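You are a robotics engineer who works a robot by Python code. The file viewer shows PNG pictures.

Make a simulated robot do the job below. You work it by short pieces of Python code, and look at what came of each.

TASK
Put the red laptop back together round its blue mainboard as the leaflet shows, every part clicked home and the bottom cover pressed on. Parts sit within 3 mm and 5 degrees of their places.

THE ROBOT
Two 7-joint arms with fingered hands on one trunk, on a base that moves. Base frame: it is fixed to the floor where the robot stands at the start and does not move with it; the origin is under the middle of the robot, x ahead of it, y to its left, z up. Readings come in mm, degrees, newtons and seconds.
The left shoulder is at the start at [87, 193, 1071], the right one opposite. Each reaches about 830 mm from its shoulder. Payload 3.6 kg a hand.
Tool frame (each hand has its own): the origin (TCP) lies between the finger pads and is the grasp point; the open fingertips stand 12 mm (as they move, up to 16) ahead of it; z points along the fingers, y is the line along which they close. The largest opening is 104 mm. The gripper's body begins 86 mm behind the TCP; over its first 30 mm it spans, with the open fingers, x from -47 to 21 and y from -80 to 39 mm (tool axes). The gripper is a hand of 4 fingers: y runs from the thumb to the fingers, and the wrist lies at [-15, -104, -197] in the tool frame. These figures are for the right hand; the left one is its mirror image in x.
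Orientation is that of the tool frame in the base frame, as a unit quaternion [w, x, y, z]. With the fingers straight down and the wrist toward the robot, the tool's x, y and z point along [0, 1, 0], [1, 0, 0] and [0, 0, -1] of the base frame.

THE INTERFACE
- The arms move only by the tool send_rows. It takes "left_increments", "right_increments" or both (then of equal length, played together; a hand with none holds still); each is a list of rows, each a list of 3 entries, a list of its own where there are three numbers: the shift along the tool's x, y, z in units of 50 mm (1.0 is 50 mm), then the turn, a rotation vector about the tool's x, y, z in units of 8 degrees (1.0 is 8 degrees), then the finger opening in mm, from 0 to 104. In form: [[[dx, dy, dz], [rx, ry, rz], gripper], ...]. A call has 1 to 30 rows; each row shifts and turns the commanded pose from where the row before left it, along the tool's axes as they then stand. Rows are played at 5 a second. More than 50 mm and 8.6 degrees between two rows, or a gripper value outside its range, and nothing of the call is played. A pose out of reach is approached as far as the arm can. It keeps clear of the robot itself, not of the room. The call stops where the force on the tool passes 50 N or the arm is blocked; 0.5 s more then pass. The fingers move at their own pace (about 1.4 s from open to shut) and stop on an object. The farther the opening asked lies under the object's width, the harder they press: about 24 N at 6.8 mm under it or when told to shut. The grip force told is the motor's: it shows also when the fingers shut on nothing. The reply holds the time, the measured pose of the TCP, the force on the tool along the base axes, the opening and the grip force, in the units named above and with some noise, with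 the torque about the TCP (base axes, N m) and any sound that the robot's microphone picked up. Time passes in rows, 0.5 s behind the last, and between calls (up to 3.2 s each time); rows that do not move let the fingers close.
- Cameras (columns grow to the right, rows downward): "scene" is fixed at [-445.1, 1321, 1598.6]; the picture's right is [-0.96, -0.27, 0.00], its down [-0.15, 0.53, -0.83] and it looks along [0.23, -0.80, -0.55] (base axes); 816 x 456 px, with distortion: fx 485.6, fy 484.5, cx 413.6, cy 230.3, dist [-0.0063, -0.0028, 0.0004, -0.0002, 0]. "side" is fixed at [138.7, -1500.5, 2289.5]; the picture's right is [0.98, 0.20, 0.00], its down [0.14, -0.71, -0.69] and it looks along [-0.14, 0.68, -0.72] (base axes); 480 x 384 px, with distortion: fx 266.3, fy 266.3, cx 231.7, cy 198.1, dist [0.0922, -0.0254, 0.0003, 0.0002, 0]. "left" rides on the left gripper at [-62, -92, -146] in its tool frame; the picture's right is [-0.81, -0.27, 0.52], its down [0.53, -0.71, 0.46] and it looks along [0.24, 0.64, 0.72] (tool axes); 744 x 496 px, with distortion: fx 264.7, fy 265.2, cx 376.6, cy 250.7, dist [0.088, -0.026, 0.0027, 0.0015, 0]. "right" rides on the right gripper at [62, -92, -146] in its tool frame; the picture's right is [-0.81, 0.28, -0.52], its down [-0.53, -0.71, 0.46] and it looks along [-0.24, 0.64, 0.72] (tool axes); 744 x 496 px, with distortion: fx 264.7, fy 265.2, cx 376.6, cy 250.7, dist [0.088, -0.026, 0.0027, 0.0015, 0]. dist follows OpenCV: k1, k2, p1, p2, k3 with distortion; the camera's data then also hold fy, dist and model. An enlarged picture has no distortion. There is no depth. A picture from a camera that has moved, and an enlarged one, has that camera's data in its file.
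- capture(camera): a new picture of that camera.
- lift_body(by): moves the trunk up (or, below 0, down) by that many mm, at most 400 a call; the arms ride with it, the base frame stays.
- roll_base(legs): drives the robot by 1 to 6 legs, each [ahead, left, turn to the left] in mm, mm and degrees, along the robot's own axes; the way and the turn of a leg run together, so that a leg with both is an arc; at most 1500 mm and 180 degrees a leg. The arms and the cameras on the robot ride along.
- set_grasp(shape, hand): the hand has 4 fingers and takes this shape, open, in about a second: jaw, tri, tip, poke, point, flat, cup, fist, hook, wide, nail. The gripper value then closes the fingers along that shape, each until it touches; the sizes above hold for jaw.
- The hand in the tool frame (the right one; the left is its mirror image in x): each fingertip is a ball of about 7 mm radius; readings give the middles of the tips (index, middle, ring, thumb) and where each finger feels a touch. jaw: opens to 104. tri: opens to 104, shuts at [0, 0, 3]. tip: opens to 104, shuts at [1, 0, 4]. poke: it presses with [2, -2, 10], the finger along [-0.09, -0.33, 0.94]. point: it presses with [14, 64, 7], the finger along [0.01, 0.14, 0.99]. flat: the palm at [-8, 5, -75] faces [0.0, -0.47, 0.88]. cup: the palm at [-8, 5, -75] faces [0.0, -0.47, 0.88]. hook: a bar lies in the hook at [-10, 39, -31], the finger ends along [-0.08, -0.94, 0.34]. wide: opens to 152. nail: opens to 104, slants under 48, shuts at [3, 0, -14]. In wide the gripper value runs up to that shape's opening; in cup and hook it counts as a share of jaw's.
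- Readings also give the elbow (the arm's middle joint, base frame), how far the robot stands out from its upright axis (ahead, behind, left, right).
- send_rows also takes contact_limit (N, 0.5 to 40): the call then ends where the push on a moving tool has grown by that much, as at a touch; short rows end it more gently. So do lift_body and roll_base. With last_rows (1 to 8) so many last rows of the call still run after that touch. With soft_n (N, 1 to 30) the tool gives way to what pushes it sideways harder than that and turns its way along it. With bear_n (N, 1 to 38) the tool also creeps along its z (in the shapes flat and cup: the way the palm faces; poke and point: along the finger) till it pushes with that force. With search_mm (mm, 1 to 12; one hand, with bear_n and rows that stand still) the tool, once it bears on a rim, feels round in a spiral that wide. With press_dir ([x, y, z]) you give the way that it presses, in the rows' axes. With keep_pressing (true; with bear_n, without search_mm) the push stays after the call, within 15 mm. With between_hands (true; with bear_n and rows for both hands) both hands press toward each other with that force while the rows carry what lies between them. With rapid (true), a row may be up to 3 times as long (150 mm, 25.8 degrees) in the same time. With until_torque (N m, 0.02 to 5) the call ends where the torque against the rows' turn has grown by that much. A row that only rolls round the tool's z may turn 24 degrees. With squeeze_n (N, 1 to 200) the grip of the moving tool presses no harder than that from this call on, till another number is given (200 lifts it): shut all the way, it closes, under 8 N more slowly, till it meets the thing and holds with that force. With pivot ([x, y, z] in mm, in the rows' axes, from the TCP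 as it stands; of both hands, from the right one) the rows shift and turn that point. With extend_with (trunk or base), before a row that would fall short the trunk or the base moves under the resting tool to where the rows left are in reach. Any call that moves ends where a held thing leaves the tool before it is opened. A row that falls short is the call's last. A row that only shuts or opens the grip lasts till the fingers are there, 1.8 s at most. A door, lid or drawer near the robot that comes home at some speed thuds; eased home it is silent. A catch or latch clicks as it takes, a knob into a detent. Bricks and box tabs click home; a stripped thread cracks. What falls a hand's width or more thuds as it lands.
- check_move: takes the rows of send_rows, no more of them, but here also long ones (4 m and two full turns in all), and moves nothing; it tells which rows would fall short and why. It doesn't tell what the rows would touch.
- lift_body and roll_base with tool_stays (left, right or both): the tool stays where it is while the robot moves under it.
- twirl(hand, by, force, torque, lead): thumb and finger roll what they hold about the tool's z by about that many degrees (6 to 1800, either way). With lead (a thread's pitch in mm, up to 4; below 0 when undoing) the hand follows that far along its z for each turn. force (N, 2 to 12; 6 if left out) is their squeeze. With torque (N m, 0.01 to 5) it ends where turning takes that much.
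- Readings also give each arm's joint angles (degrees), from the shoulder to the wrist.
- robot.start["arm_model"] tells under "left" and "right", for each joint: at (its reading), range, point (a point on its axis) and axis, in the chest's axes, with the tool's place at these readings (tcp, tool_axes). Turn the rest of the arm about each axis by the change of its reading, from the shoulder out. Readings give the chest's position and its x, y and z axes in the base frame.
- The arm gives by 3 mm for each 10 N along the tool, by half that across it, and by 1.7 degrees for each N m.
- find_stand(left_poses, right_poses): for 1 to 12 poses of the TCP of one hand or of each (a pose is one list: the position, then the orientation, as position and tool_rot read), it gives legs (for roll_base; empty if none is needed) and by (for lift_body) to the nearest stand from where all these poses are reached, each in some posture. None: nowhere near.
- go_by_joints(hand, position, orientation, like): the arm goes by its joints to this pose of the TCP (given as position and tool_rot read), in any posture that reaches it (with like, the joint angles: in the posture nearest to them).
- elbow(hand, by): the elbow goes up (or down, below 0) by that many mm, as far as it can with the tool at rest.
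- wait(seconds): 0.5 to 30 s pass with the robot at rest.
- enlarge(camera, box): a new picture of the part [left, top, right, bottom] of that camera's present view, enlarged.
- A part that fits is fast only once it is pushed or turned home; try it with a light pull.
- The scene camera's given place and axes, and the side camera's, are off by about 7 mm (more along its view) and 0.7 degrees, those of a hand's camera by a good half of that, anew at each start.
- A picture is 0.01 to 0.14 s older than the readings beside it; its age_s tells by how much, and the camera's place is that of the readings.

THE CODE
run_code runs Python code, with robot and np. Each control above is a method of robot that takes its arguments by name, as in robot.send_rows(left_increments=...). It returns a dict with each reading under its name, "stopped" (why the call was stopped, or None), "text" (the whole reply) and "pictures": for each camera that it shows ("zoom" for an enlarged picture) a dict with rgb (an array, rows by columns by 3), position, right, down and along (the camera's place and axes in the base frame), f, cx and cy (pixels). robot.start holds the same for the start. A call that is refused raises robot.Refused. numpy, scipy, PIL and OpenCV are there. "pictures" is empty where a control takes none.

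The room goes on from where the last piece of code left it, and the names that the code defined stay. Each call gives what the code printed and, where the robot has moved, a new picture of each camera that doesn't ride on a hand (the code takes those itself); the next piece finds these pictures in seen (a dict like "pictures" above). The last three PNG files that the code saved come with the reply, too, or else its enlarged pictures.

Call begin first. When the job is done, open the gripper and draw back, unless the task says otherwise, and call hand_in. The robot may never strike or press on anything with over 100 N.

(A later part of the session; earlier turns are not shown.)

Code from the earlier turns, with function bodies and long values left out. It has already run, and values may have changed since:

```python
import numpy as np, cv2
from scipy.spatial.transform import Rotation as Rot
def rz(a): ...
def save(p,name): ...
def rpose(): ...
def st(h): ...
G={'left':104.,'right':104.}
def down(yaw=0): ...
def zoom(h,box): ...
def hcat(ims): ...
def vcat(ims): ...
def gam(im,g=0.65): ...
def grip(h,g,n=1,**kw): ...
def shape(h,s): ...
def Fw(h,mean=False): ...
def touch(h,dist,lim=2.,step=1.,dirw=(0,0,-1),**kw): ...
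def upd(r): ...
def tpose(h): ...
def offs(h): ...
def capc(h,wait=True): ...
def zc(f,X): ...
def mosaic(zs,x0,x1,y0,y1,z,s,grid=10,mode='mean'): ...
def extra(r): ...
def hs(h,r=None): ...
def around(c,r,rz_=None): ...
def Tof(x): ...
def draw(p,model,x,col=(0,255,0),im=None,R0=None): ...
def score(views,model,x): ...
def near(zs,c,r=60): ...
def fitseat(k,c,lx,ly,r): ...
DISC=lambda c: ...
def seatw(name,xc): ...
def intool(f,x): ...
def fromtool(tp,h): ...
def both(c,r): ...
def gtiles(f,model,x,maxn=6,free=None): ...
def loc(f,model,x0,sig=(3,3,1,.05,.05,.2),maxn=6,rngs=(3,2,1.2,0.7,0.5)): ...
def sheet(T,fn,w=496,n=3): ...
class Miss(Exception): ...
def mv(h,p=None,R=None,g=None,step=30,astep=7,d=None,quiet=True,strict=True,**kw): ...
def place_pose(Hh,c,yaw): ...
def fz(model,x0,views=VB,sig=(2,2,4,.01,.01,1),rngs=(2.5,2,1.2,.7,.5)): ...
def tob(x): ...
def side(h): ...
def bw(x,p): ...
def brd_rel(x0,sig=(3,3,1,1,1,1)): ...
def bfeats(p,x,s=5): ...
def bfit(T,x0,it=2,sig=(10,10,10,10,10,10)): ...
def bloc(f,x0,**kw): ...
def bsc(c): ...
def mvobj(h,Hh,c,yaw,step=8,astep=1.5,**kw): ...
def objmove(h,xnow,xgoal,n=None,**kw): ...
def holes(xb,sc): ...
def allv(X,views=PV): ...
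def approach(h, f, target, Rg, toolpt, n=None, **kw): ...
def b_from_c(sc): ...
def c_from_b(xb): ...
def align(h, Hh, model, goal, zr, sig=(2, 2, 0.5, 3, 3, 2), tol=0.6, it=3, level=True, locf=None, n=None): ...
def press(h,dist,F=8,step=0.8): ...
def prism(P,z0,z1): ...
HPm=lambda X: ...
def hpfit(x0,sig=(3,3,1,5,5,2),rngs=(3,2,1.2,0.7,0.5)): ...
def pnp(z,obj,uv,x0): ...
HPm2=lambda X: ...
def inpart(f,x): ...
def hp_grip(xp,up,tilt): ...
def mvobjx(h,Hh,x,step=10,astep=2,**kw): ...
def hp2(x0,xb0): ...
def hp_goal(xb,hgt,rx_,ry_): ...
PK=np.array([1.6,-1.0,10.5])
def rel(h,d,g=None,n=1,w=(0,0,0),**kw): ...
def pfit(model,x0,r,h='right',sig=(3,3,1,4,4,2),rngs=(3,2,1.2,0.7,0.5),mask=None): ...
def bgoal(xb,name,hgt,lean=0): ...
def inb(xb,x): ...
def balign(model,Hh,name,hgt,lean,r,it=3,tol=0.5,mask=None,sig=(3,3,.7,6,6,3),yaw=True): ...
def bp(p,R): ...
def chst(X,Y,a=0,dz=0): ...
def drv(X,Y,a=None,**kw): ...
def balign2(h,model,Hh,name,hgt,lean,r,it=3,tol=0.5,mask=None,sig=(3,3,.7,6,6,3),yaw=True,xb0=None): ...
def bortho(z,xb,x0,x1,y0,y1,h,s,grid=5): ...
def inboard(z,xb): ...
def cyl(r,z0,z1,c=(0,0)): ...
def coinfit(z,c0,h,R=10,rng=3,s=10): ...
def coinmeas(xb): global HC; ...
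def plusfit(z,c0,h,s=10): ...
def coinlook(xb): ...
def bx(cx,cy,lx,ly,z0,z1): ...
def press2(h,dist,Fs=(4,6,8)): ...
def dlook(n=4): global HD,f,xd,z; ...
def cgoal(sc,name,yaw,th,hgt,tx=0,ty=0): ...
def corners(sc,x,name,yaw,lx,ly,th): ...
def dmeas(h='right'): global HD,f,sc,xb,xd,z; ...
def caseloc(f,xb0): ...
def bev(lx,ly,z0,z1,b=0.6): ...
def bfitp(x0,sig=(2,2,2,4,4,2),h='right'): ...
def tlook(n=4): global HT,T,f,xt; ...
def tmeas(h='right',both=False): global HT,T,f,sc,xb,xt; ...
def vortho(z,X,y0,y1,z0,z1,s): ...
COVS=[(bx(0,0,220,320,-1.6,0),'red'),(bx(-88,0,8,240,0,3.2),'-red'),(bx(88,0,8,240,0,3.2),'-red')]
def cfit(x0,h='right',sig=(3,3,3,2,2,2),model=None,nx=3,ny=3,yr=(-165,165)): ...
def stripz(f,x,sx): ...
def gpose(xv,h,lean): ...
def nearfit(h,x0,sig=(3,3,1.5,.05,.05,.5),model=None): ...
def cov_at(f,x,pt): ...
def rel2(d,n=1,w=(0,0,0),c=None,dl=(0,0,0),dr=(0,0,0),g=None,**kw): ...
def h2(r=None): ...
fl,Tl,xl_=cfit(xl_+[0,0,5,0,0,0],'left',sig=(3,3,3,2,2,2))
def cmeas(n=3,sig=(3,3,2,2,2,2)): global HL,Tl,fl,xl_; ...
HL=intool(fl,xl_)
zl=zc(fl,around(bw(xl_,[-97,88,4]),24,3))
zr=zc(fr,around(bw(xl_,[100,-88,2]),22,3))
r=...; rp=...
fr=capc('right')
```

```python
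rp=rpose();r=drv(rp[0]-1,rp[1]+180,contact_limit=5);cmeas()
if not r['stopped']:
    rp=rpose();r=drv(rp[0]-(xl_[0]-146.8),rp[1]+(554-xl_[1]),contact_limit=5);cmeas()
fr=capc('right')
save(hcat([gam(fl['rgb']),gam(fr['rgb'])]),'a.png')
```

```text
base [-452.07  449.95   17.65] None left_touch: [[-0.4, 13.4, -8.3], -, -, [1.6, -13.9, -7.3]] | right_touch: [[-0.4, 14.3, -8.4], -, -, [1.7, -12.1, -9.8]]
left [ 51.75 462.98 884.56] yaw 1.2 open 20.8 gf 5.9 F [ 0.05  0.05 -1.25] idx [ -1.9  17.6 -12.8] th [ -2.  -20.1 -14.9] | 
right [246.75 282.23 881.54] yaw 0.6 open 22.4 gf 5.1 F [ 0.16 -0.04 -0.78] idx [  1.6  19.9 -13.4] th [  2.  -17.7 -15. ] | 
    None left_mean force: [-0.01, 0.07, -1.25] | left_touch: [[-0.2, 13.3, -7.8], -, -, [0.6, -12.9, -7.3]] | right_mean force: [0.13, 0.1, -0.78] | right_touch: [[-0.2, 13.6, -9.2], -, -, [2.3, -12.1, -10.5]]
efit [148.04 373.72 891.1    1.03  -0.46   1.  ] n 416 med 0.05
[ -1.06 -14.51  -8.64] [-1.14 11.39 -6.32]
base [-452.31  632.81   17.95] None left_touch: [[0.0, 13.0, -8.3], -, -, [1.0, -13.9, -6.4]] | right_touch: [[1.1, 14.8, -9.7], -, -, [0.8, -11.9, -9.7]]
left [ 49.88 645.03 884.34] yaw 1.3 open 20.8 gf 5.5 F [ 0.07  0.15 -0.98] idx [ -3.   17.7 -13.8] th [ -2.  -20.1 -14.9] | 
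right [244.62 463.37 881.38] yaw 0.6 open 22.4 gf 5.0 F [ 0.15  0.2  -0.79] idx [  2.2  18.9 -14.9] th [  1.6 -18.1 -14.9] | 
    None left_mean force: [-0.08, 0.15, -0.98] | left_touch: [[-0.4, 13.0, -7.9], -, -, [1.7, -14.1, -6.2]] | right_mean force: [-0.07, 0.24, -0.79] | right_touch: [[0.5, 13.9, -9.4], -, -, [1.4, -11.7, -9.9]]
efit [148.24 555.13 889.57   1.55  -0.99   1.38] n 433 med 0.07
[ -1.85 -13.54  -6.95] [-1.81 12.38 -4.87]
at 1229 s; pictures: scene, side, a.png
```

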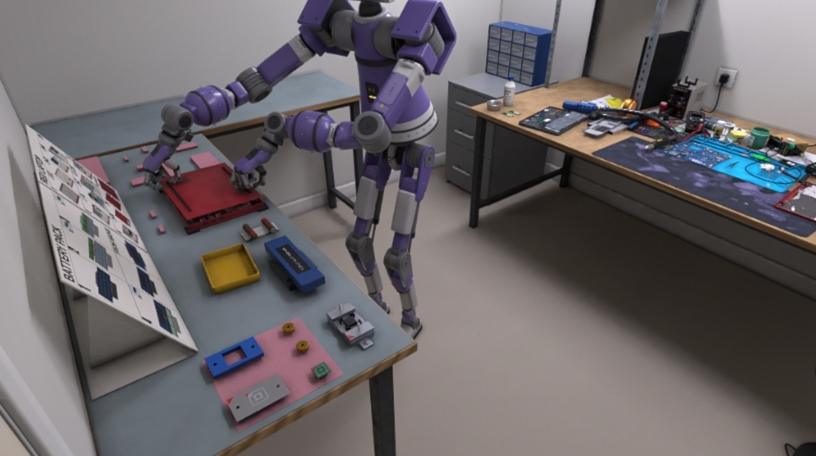

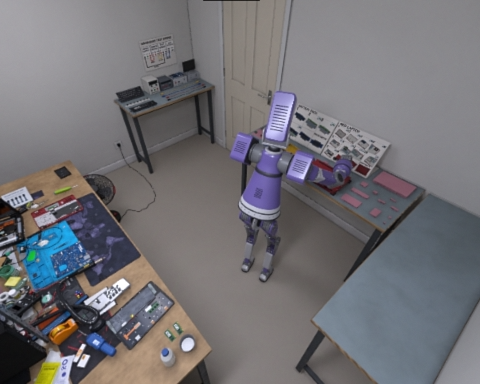

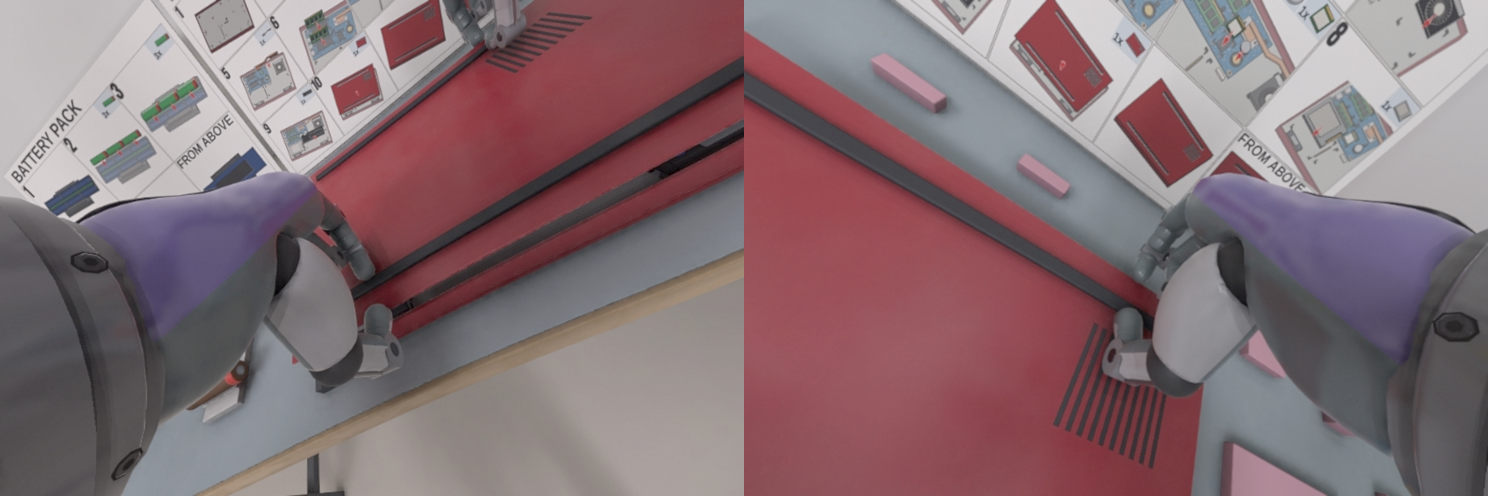

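```python
zs=[zc(fl,[[37+a,Y+b,zz] for a in(-10,25) for b in(-35,35) for zz in(853,892)]) for Y in(705,600,520,450)]
save(vcat([hcat([gam(z['rgb']) for z in zs[:2]]),hcat([gam(z['rgb']) for z in zs[2:]])]),'a.png')
save(mosaic(zs,15,75,420,740,873.2,4.6,10,'first'),'b.png')
print(fl['position'],fr['position'])
zq=zoom('scene',[150,150,280,240]) if False else None
```

```text
[ -51.52  582.21 1017.8 ] [ 170.31  525.33 1027.77]
at 1229 s; pictures: a.png, b.png
```

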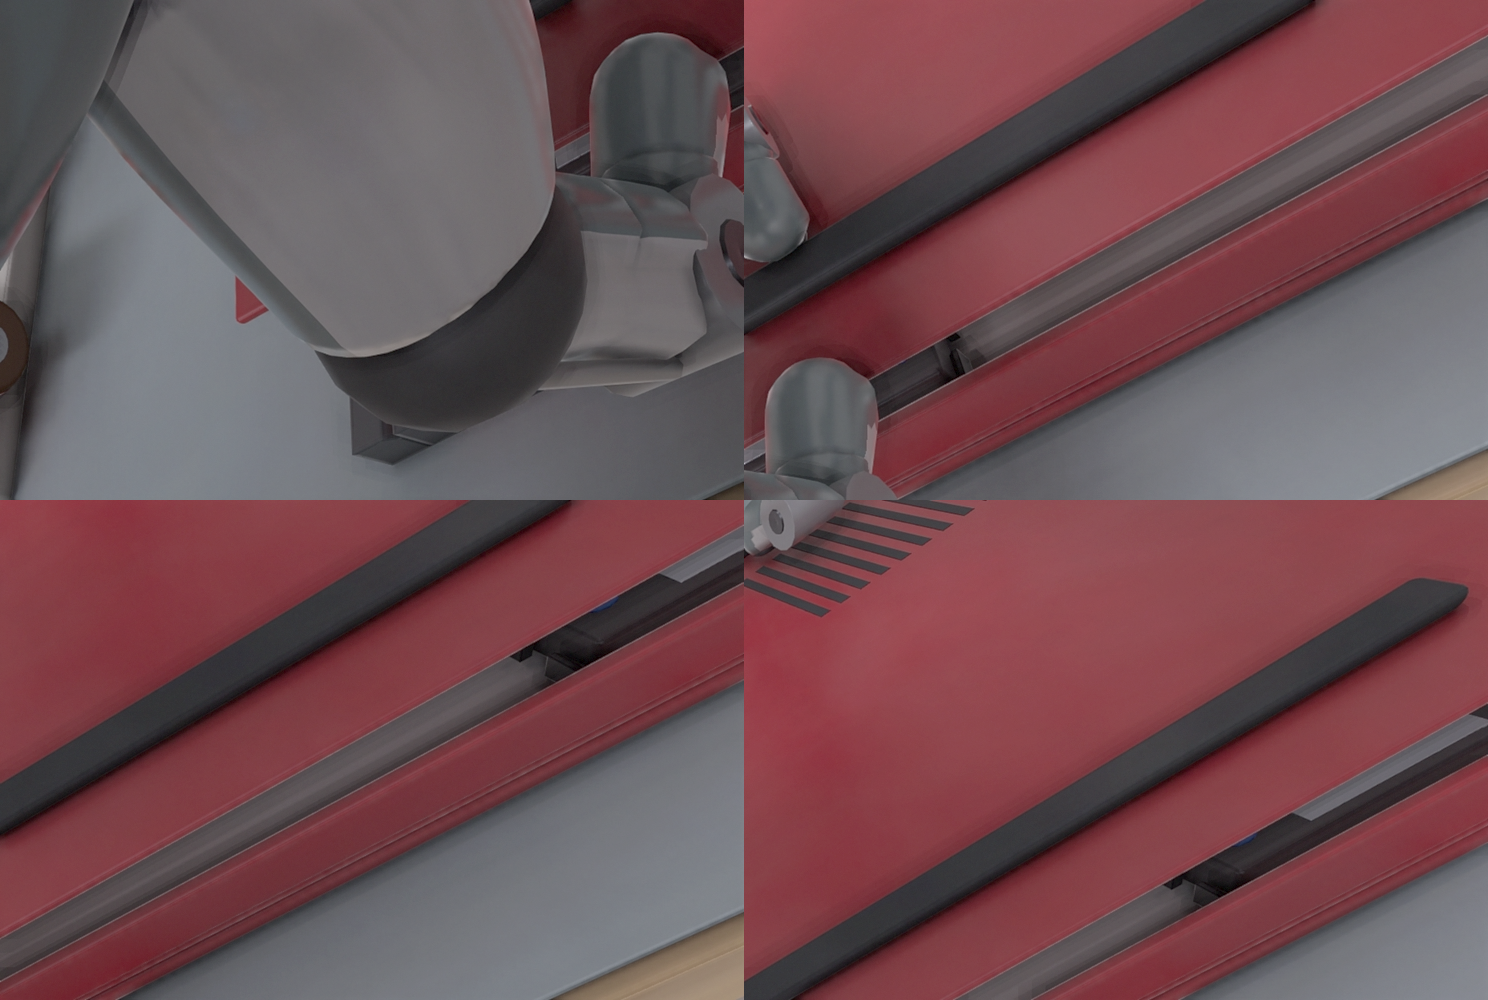

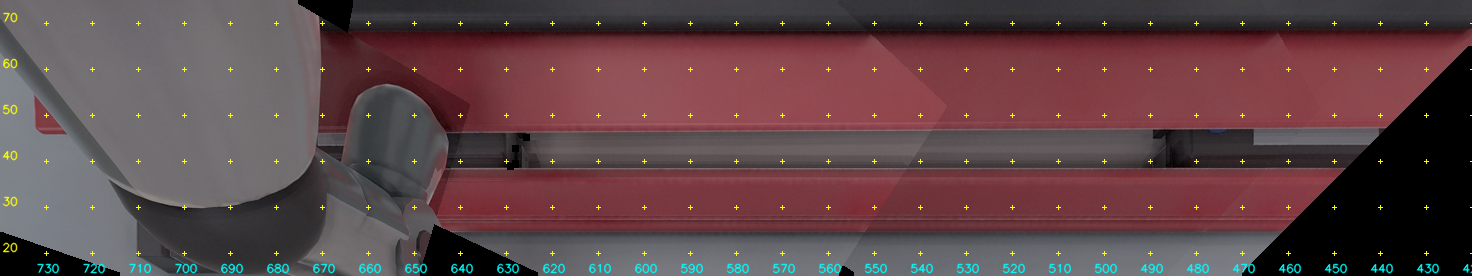

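```python
z1=robot.enlarge(camera='scene',box=[150,155,280,240])['pictures']['zoom']
z2=robot.enlarge(camera='side',box=[290,150,370,205])['pictures']['zoom']
save(hcat([gam(z1['rgb']),gam(z2['rgb'])]),'a.png')
Tr=[zc(fr,[bw(xl_,[a,b,0]) for a in A for b in B]) for A,B in(((70,120),(-20,60)),((70,120),(60,165)),((-10,70),(-170,-110)),((30,110),(-140,-70)))]
COVR=[(bx(0,0,220,320,-1.6,0),'red'),(bx(55,-80,110,160,-1.6,0),'red')]
save(vcat([hcat([draw(z,COVS,xl_) for z in Tr[:2]]),hcat([draw(z,COVS,xl_) for z in Tr[2:]])]),'b.png')
```

```text
at 1229 s; pictures: a.png, b.png
```

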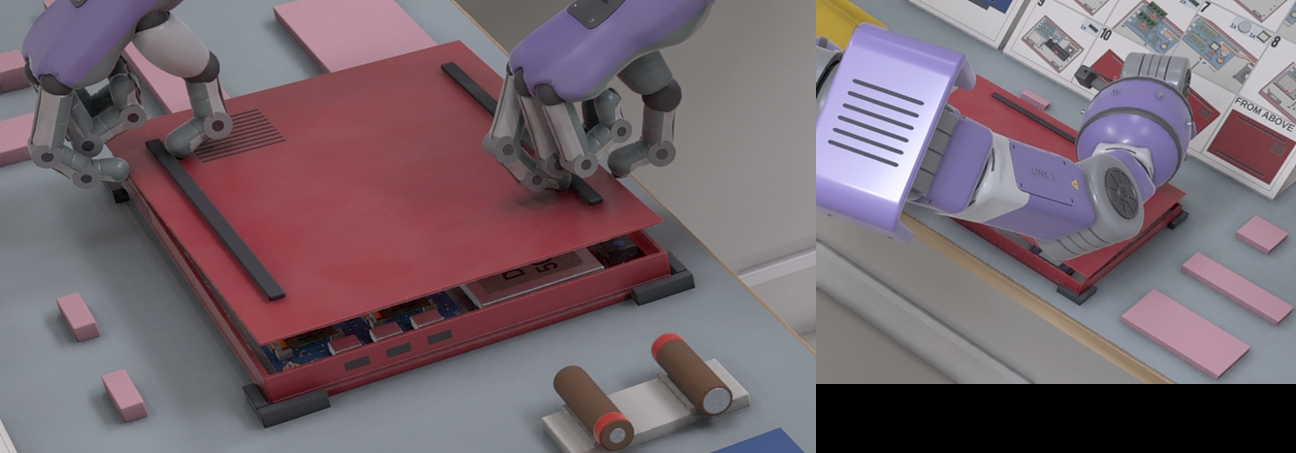

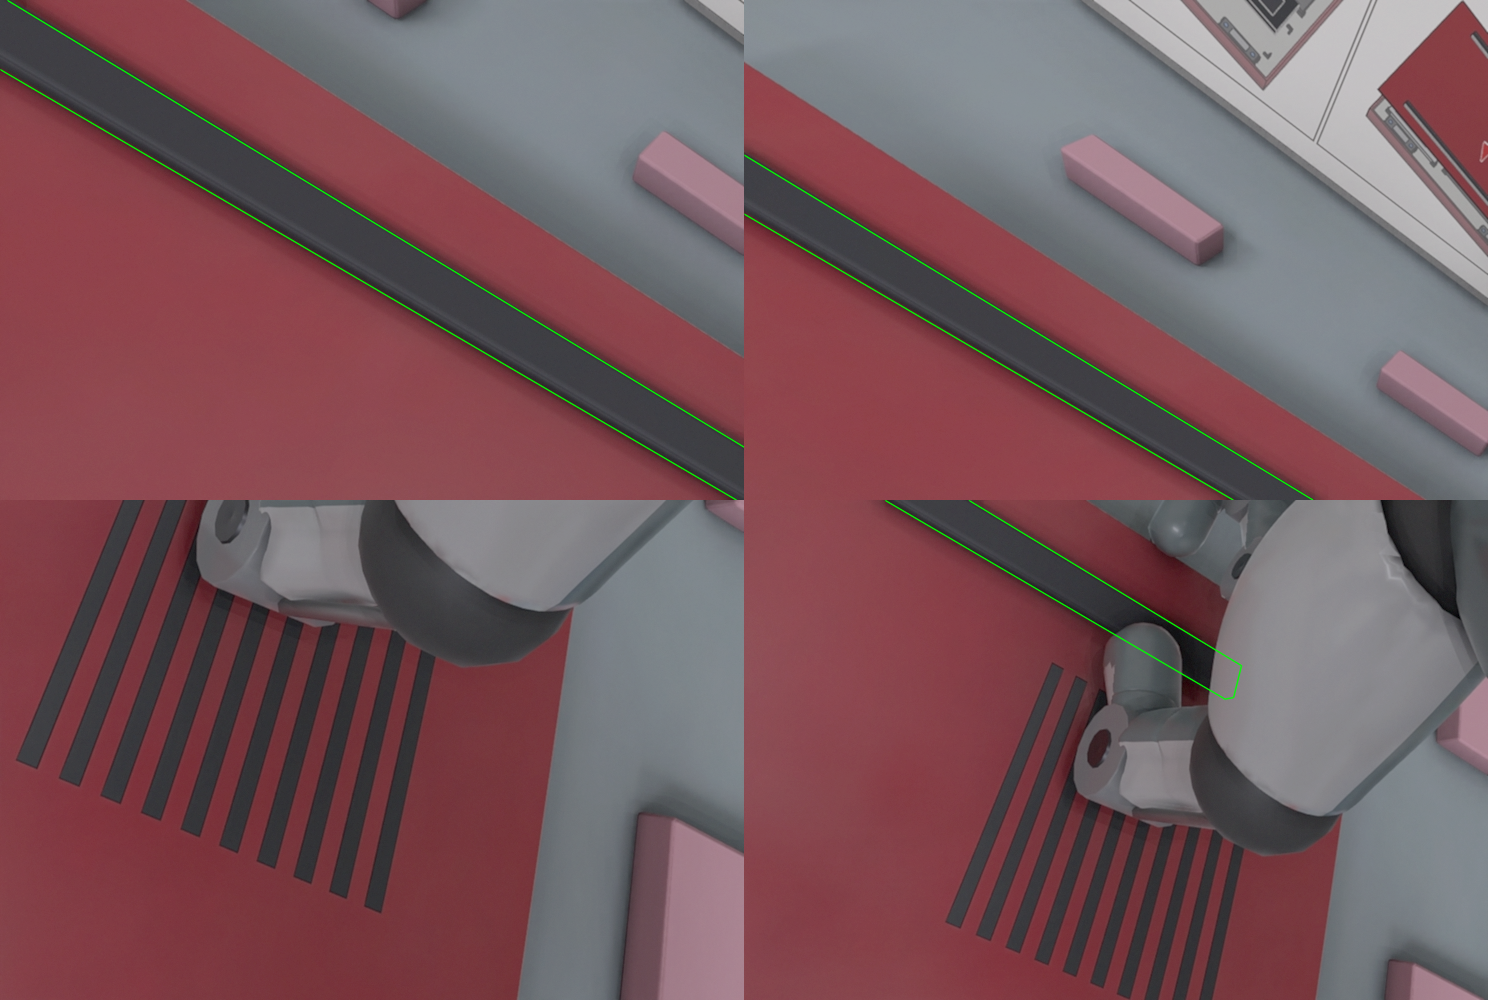

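```python
goal=np.array([145.8,555.2,882.5,0,0,0.05])
def c2goal(x,goal,n=10,**kw):
    Rn,tn=Tof(x);Rg_,tg=Tof(goal);w=np.degrees(Rot.from_matrix(Rg_@Rn.T).as_rotvec());return rel2(tg-tn,n=n,w=w,c=tn,**kw)
r=c2goal(xl_,goal,contact_limit=4);h2(r)
cmeas(2)
zs=[zc(fl,[[37+a,Y+b,zz] for a in(-10,25) for b in(-35,35) for zz in(853,892)]) for Y in(705,600,520,450)]
save(vcat([mosaic(zs,15,70,430,730,h_,5,10,'first') for h_ in(873.2,xl_[2])]),'b.png')
z1=robot.enlarge(camera='scene',box=[150,155,280,240])['pictures']['zoom'];save(gam(z1['rgb']),'a.png');print(fl['position'])
```

```text
left [ 49.81 646.56 876.45] yaw 0.0 open 20.9 gf 5.9 F [-0.47  0.78 -0.6 ] idx [ -3.   17.7 -13.8] th [ -2.  -20.1 -14.9] | 
right [239.57 460.73 874.23] yaw -1.0 open 22.7 gf 4.7 F [ 1.67 -1.37 -1.3 ] idx [  2.2  18.9 -14.9] th [  1.6 -18.1 -14.9] | 
    None left_touch: [[0.2, 13.6, -7.8], -, -, [0.7, -14.2, -6.5]] | right_touch: [[0.1, 13.5, -8.3], -, -, [0.9, -12.4, -10.5]]
left [ 49.94 646.58 876.54] yaw 0.0 open 21.0 gf 6.0 F [-1.06  1.35 -0.67] idx [ -3.   17.7 -13.8] th [ -2.2 -20.3 -15.1] | 
right [240.03 461.33 874.68] yaw -1.0 open 22.7 gf 5.0 F [ 0.85 -1.11 -0.67] idx [  2.2  18.9 -14.9] th [  1.6 -18.1 -14.9] | 
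    None left_mean force: [-1.72, -0.03, -0.67] | left_touch: [[-0.2, 12.6, -8.8], -, -, [0.5, -13.6, -7.3]] | right_mean force: [1.4, 0.0, -0.67] | right_touch: [[-0.1, 14.1, -9.2], -, -, [1.2, -11.7, -10.4]]
efit [143.7  555.65 883.87   1.32  -0.88  -0.05] n 404 med 0.05
[ -1.59 -15.62  -9.29] [-1.58 10.32 -7.64]
[ -50.57  590.95 1013.07]
at 1233 s; pictures: scene, side, b.png, a.png
```

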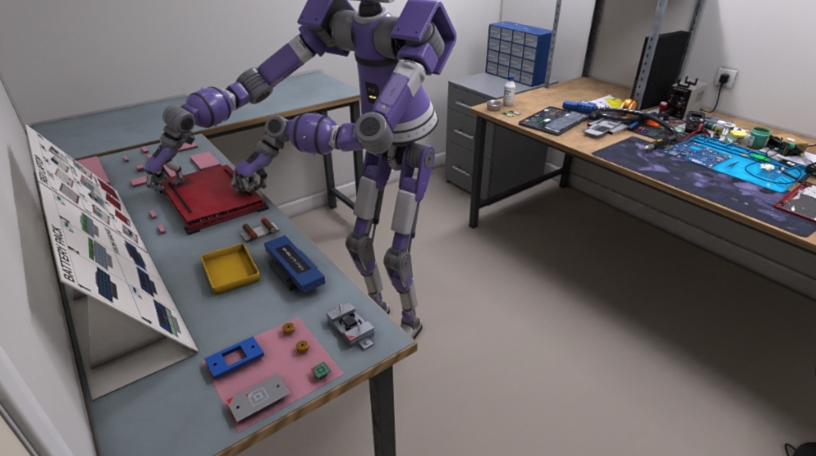

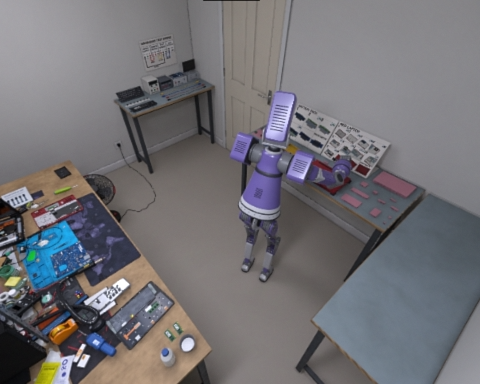

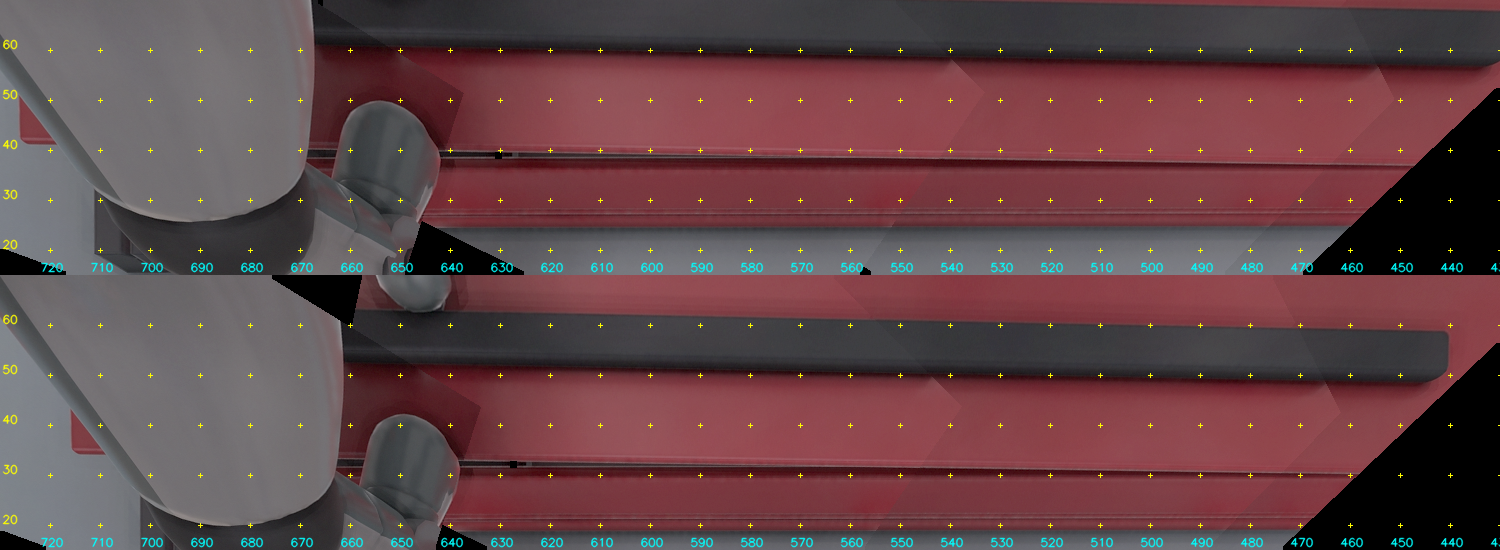

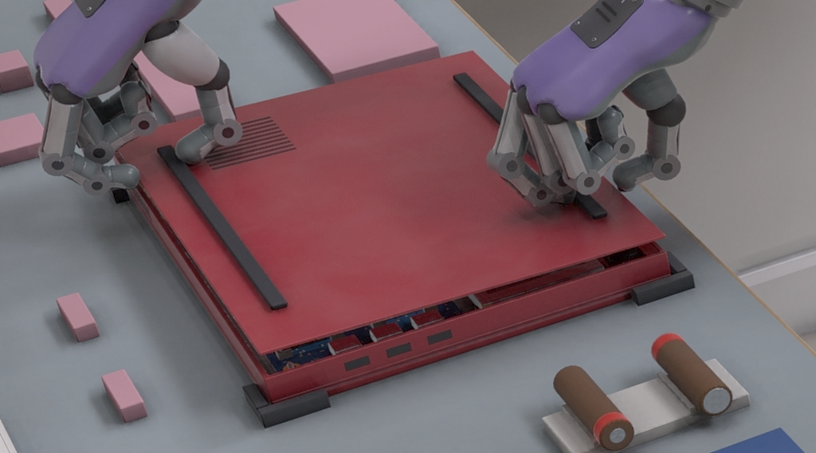

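```python
r=rel2([1.8,-0.4,0],n=4,dl=(-0.3,0,0),dr=(0.3,0,0),contact_limit=3);h2(r)
r=rel2([0,0,-3],n=6,contact_limit=2.5);h2(r)
def cpic():
    zs=[zc(fl,[[37+a,Y+b,zz] for a in(-10,25) for b in(-35,35) for zz in(853,892)]) for Y in(705,600,520,450)]
    save(vcat([mosaic(zs,15,70,430,730,h_,5,10,'first') for h_ in(873.2,)]),'b.png')
    z1=robot.enlarge(camera='scene',box=[150,155,280,240])['pictures']['zoom'];save(gam(z1['rgb']),'a.png')
cmeas(2);cpic()
```

```text
left [ 52.14 645.86 876.43] yaw -0.0 open 21.0 gf 6.0 F [ 0.29  1.1  -1.2 ] idx [ -3.   17.7 -13.8] th [ -2.  -19.3 -15.3] | 
right [242.32 460.93 875.42] yaw -1.0 open 22.8 gf 4.9 F [-0.3 -0.6 -0.3] idx [  2.2  18.9 -14.9] th [  1.6 -18.1 -14.9] | 
    None left_touch: [[0.2, 13.4, -8.9], -, -, [0.9, -14.0, -6.6]] | right_touch: [[-0.7, 13.9, -9.5], -, -, [1.6, -12.2, -10.1]]
left [ 52.89 646.51 874.36] yaw 0.1 open 21.0 gf 6.1 F [-0.26  0.18 -0.6 ] idx [ -3.   17.7 -13.8] th [ -2.  -19.3 -15.3] | 
right [242.69 461.28 872.69] yaw -1.0 open 22.6 gf 5.0 F [-0.18  0.24 -0.8 ] idx [  2.2  18.9 -14.9] th [  1.6 -18.1 -14.9] | 
    None left_touch: [[1.2, 12.7, -7.7], -, -, [0.9, -14.4, -7.0]] | right_touch: [[0.6, 13.8, -8.8], -, -, [1.1, -11.8, -9.1]]
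left [ 52.98 646.56 874.38] yaw 0.1 open 21.0 gf 6.0 F [-0.25  0.43 -1.18] idx [ -3.   17.7 -13.8] th [ -2.  -19.3 -15.3] | 
right [243.03 460.69 872.5 ] yaw -0.9 open 21.8 gf 4.7 F [ 0.23 -0.37 -1.07] idx [  3.   19.2 -13.2] th [  1.6 -18.1 -14.9] | 
    None left_mean force: [-0.5, 0.06, -1.18] | left_touch: [[1.9, 12.8, -8.7], -, -, [1.1, -13.7, -6.9]] | right_mean force: [0.44, -0.04, -1.07] | right_touch: [[0.8, 13.8, -9.3], -, -, [0.8, -11.8, -8.8]]
efit [148.83 555.16 880.     1.32  -1.     0.14] n 448 med 0.06
[ -1.76 -13.88  -6.7 ] [-1.63 12.08 -5.13]
at 1237 s; pictures: scene, side, b.png, a.png
```

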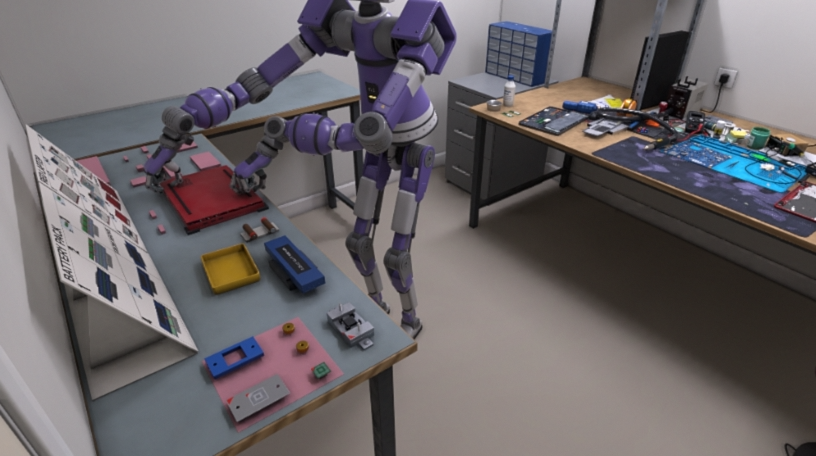

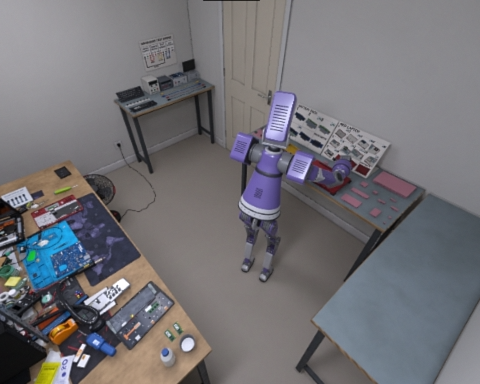

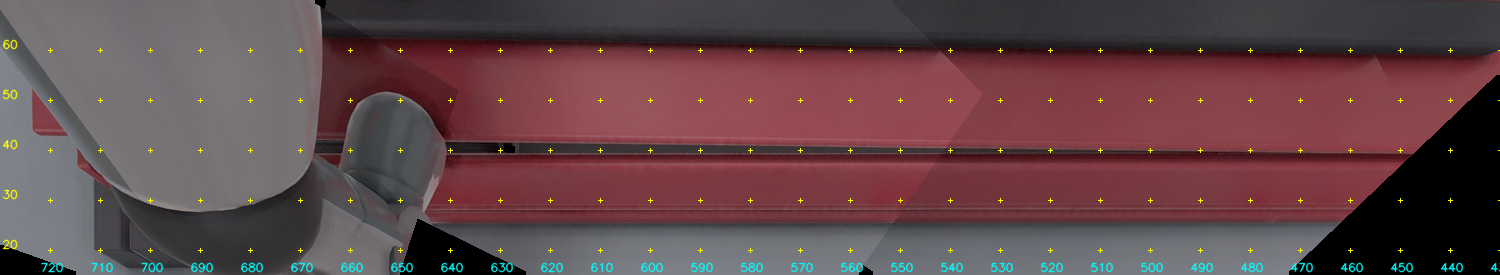

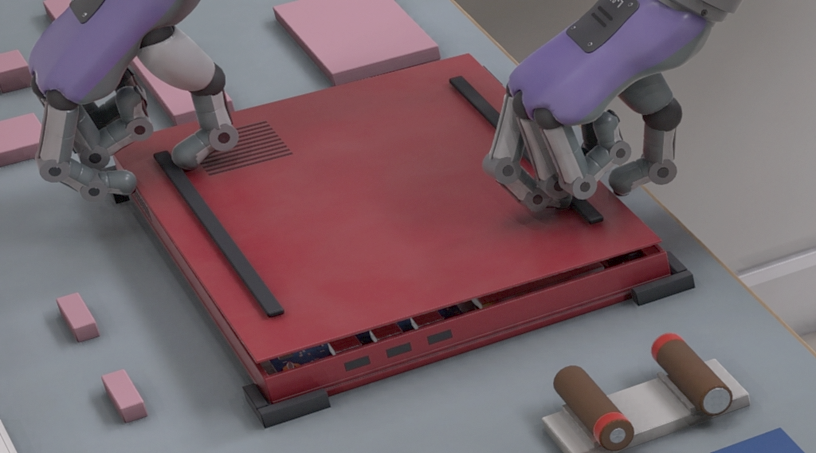

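```python
r=rel2([-0.9,-0.3,-1],n=3,contact_limit=2.5);h2(r)
for i in range(5):
    r=rel2([0,0,-1.2],n=3,contact_limit=2.5);r2=rel2([0,0,0],n=2)
    print(tpose('left')[0],Fw('left',True),tpose('right')[0],Fw('right',True),r['stopped'],'heard' in r['text'] or 'heard' in r2['text'])
    if r['stopped'] or Fw('left',True)[2]+Fw('right',True)[2]>0.6: break
cmeas(2);cpic()
```

```text
left [ 50.93 646.27 872.79] yaw 0.1 open 21.0 gf 6.5 F [ 0.22  0.54 -0.6 ] idx [ -3.   17.7 -13.8] th [ -2.  -19.3 -15.3] | 
right [241.46 460.52 870.72] yaw -0.9 open 21.7 gf 5.3 F [ 0.02  0.64 -1.1 ] idx [  3.   19.2 -13.2] th [  2.5 -18.9 -14.9] | 
    None left_touch: [[0.2, 13.0, -8.4], -, -, [0.6, -14.1, -7.2]] | right_touch: [[0.9, 13.6, -7.8], -, -, [0.3, -12.3, -9.6]]
[ 51.39 646.87 871.54] [-0.86  0.63 -0.84] [240.63 460.3  870.3 ] [ 0.86 -1.03 -1.05] None False
[ 51.09 646.54 870.3 ] [-0.59 -0.13 -0.9 ] [240.72 460.06 869.37] [ 0.31 -0.33  0.35] None False
[ 50.88 646.54 869.26] [ 0.34 -0.42 -0.6 ] [241.07 460.41 869.4 ] [ 0.26 -0.06  2.16] None False
left [ 50.74 646.77 869.16] yaw 0.1 open 21.1 gf 6.6 F [ 0.19 -0.12 -0.53] idx [ -3.   17.7 -13.8] th [ -2.  -19.3 -15.3] | 
right [241.05 460.39 869.37] yaw -1.0 open 22.2 gf 4.6 F [ 0.4  -0.26  2.93] idx [  3.   19.2 -13.2] th [  2.5 -18.9 -14.9] | 
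    None left_mean force: [0.21, 0.08, -0.53] | left_touch: [[-0.3, 13.6, -8.1], -, -, [1.3, -14.2, -6.7]] | right_mean force: [0.45, 0.16, 2.93] | right_touch: [[1.9, 13.7, -8.1], -, -, [1.0, -11.4, -9.5]]
efit [144.94 555.41 877.02   0.04   0.02  -0.08] n 404 med 0.04
[ -1.39 -15.16  -8.97] [-1.38 10.77 -6.96]
at 1243 s; pictures: scene, side, b.png, a.png
```

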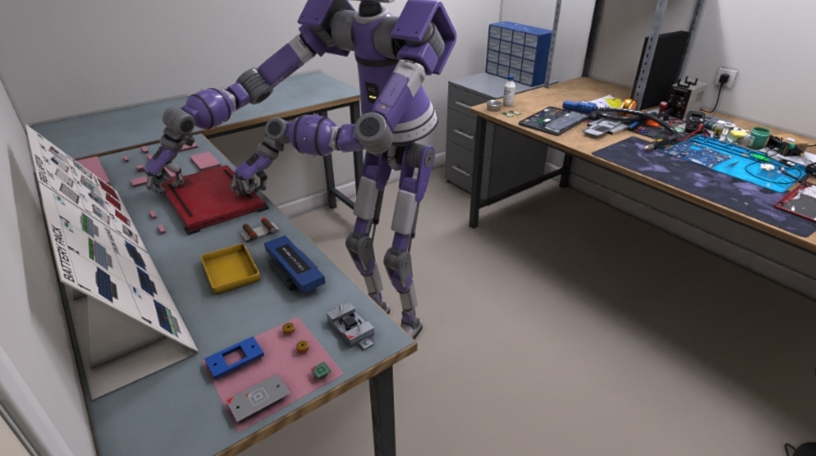

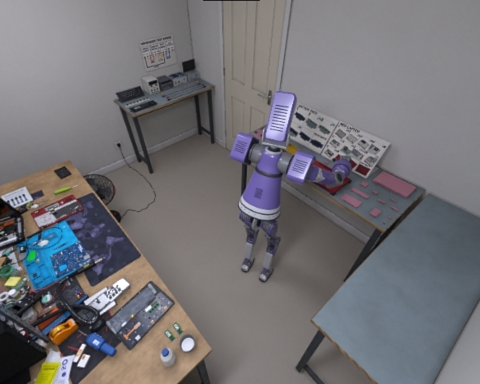

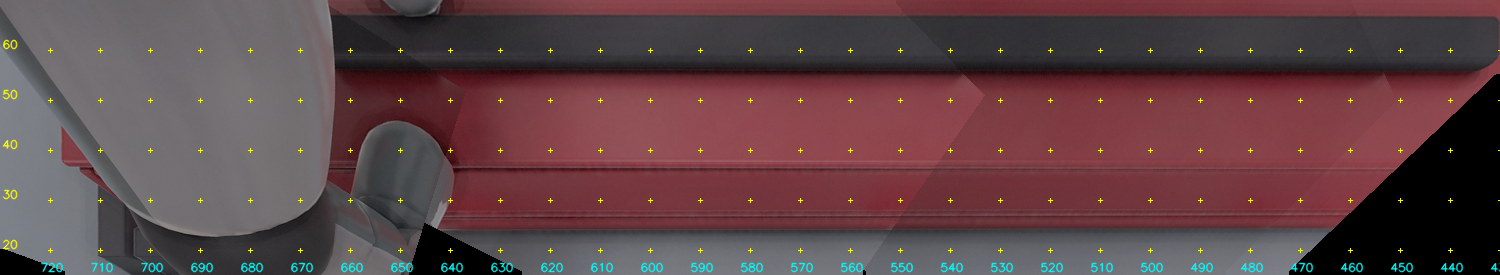

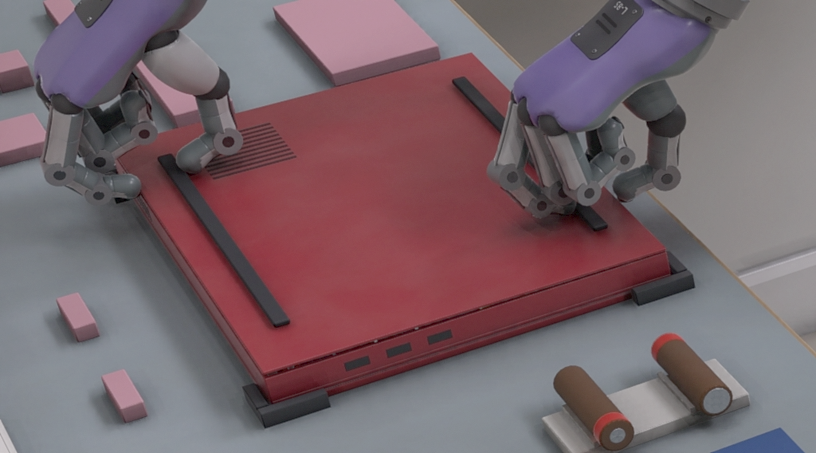

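```python
r=rel2([0.2,0,0],n=2,dl=(0,0,-0.6),dr=(0,0,0.5));h2(r)
r=rel2([0,0,0],n=5,g=35);h2(r)
r=rel2([0,0,45],n=8,contact_limit=4);h2(r)
fl,Tl,xl_=cfit(np.r_[xl_[:2],875.2,0,0,0],'left',sig=(3,3,2,1,1,2))
cpic()
```

```text
left [ 51.55 645.9  869.75] yaw 0.1 open 21.1 gf 5.5 F [-1.45  0.91  1.4 ] idx [ -3.   17.7 -13.8] th [ -2.  -19.3 -15.3] | 
right [241.08 459.36 869.79] yaw -1.0 open 22.2 gf 5.3 F [ 1.27 -1.17  1.  ] idx [  3.   19.2 -13.2] th [  2.5 -18.9 -14.9] | 
    None left_touch: [[0.8, 13.3, -7.8], -, -, [2.5, -13.9, -6.8]] | right_touch: [[1.9, 14.4, -8.3], -, -, [0.8, -11.9, -9.4]]
left [ 51.83 645.54 869.22] yaw -0.0 open 35.3 gf 0.1 F [-0.07  0.11  0.48] idx [ -1.9  25.5 -14.6] th [ -1.4 -26.5 -13.9] | 
right [241.16 459.3  868.24] yaw -1.0 open 35.2 gf 0.1 F [ 0.21 -0.11  0.24] idx [  2.4  25.4 -13.5] th [  2.  -26.1 -14.5] | 
    None left_mean force: [-0.13, 0.01, 0.48] | right_mean force: [0.21, 0.1, 0.24] | heard: snap
left [ 51.54 646.48 914.3 ] yaw -0.0 open 35.3 gf 0.0 F [ 0.34 -0.12  0.3 ] idx [ -1.9  25.5 -14.6] th [ -1.4 -26.5 -13.9] | 
right [241.38 459.78 913.84] yaw -1.0 open 35.2 gf 0.0 F [0.58 0.06 0.2 ] idx [  2.4  25.4 -13.5] th [  2.  -26.1 -14.5] | 
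    None 
efit [147.33 554.13 874.86   0.16  -0.19   0.11] n 538 med 0.07
at 1248 s; pictures: scene, side, b.png, a.png
```

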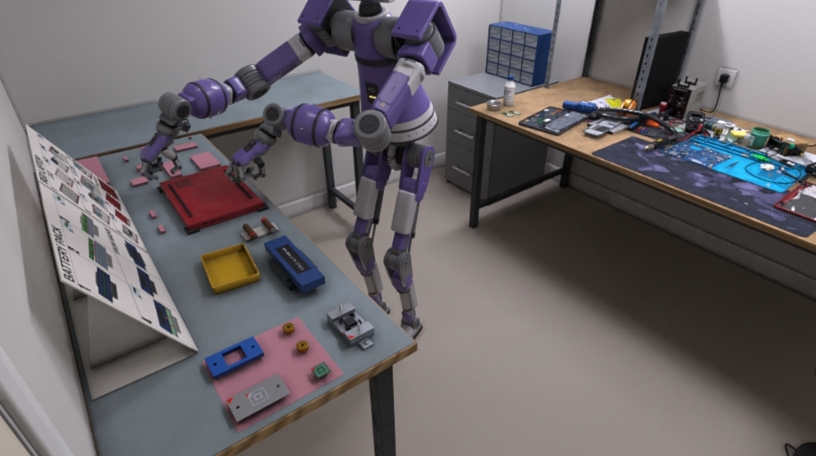

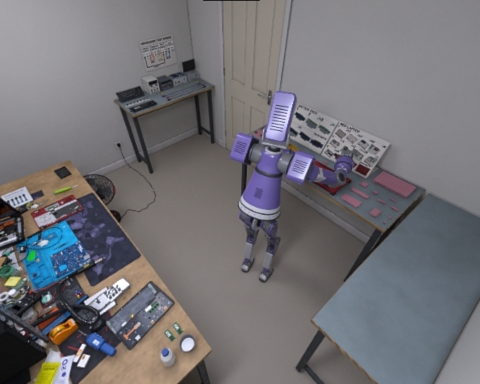

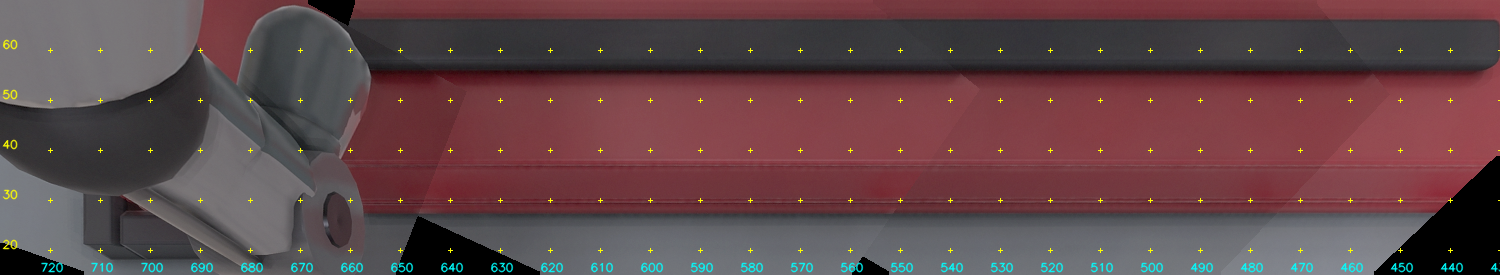

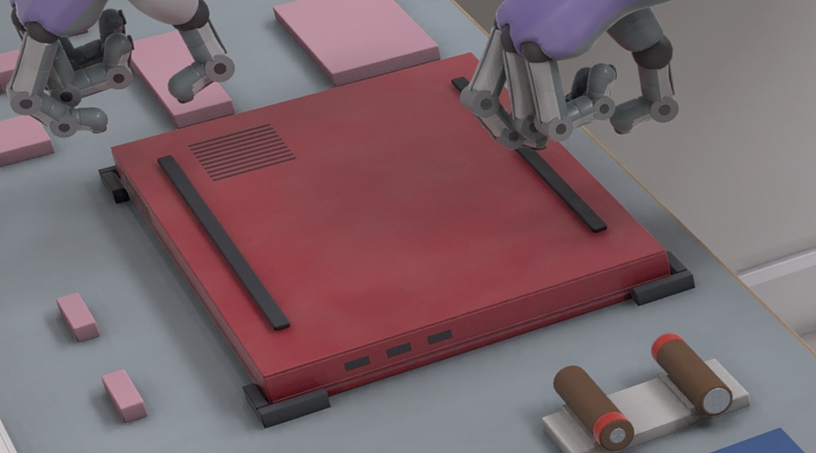

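```python
r=rel2([0,0,90],n=4)
rp=rpose();A=rz(rp[2])
r=mv('left',np.r_[rp[:2],0]+A@[450,441,1100],down(rp[2]-10));st('left')
r=mv('right',np.r_[rp[:2],0]+A@[450,-80,1020],down(rp[2]+20));st('right')
shape('right','poke')
drv(-300,620,0);st('right')
cc=np.array([146.7,554.6,874.8])
for dx,dy in[(0,0),(100,148),(100,0),(100,-148),(0,-148),(-100,-148),(-100,0),(-100,148),(0,148)]:
    R=down(15);r=mv('right',cc+[dx,dy,9]-R@PK+[0,0,12],R,step=25)
    r=rel('right',[0,0,-12],n=3,contact_limit=3)
    r=touch('right',14,2,0.8);hd='heard' in r['text']
    for F in(7,12):
        r=grip('right',0,n=4,bear_n=F);hd=hd or 'heard' in r['text']
    p,R=tpose('right');print(dx,dy,p+R@PK,Fw('right',True),hd)
    r=rel('right',[0,0,22],n=2)
```

```text
left p [-162.96 1191.86 1099.9 ] yaw 8.0 z [-0.  0. -1.] open 35.4 gf 0.1 F [-0.26  0.18  0.  ] M [ 0.01 -0.03  0.01] J [55.9, 90.1, -39.4, 101.7, 89.1, -55.4, 2.1] stop None
right p [   0.94  694.16 1022.34] yaw 37.9 z [ 0.  0. -1.] open 35.2 gf 0.1 F [ 0.76 -0.17  0.  ] M [-0.03  0.01 -0.02] J [54.2, 33.7, -43.1, 123.1, 34.7, -91.1, 37.0] stop None
base [-302.79  618.24    0.15] None 
right p [ 148.16  539.88 1021.45] yaw 20.0 z [ 0.  0. -1.] open 0.3 gf 0.0 F [-0.06 -0.42  0.6 ] M [-0.   -0.03  0.03] J [54.1, 33.7, -43.0, 123.1, 34.8, -91.0, 36.9] stop None
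touch [147.9  552.84 886.55] F [-0.3  0.4  0.8] M [ 0.01  0.01 -0.03] open 0.3 | stopped in row 13 (right hand): the force on the tool changed by as much as was asked; the commanded pose now lies on the row's line, as far along as the tool got | right_touch: [[5.1, 3.8, 11.0], -, -, -]
0 0 [146.09 553.67 872.15] [ 2.08  0.72 10.18] False
touch [248.19 701.21 885.29] F [-0.34  0.12  1.3 ] M [-0.01  0.02 -0.01] open 0.3 | stopped in row 15 (right hand): the force on the tool changed by as much as was asked; the commanded pose now lies on the row's line, as far along as the tool got | right_touch: [[4.7, 3.6, 10.6], -, -, -]
100 148 [247.09 701.46 874.85] [ 0.93 -1.01 10.99] False
touch [248.84 554.35 885.39] F [-0.18 -0.26  0.7 ] M [-0.01 -0.05 -0.01] open 0.3 | stopped in row 15 (right hand): the force on the tool changed by as much as was asked; the commanded pose now lies on the row's line, as far along as the tool got | right_touch: [[5.1, 2.5, 10.4], -, -, -]
100 0 [247.53 555.85 875.94] [ 0.68  0.71 10.46] False
touch [246.66 405.37 885.79] F [-0.98 -0.37  0.9 ] M [0.01 0.05 0.  ] open 0.3 | stopped in row 13 (right hand): the force on the tool changed by as much as was asked; the commanded pose now lies on the row's line, as far along as the tool got | right_touch: [[5.1, 3.1, 12.0], -, -, -]
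100 -148 [245.53 405.19 875.71] [ 2.04  0.86 10.78] False
touch [148.61 405.97 885.19] F [-0.4  0.2  0.5] M [-0.   -0.01 -0.03] open 0.3 | stopped in row 14 (right hand): the force on the tool changed by as much as was asked; the commanded pose now lies on the row's line, as far along as the tool got | right_touch: [[5.4, 3.4, 11.4], -, -, -]
0 -148 [147.23 407.47 875.25] [-0.87  1.42 11.38] False
touch [ 49.07 405.23 885.96] F [-0.14  0.02  0.  ] M [0.03 0.02 0.01] open 0.3 | stopped in row 13 (right hand): the force on the tool changed by as much as was asked; the commanded pose now lies on the row's line, as far along as the tool got | right_touch: [[5.4, 3.2, 10.9], -, -, -]
-100 -148 [ 48.04 406.32 874.99] [ 2.38  0.35 10.75] False
touch [ 48.11 553.55 886.45] F [-1.28  0.03  1.5 ] M [ 0.03 -0.02  0.02] open 0.3 | stopped in row 14 (right hand): the force on the tool changed by as much as was asked; the commanded pose now lies on the row's line, as far along as the tool got | right_touch: [[4.9, 2.6, 10.7], -, -, -]
-100 0 [ 46.63 554.7  875.55] [ 0.48  0.93 10.9 ] False
touch [ 47.95 702.2  885.53] F [-0.7  0.1  0.6] M [ 0.02  0.03 -0.01] open 0.3 | stopped in row 13 (right hand): the force on the tool changed by as much as was asked; the commanded pose now lies on the row's line, as far along as the tool got | 
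-100 148 [ 46.95 703.47 875.24] [ 0.91  0.75 11.13] False
touch [148.78 701.56 885.98] F [-0.24 -0.68  1.7 ] M [ 0.   -0.02  0.02] open 0.3 | stopped in row 13 (right hand): the force on the tool changed by as much as was asked; the commanded pose now lies on the row's line, as far along as the tool got | right_touch: [[5.2, 3.1, 11.5], -, -, -]
0 148 [146.2  703.22 875.74] [ 1.24 -0.33 11.14] False
at 1348 s; pictures: scene, side
```

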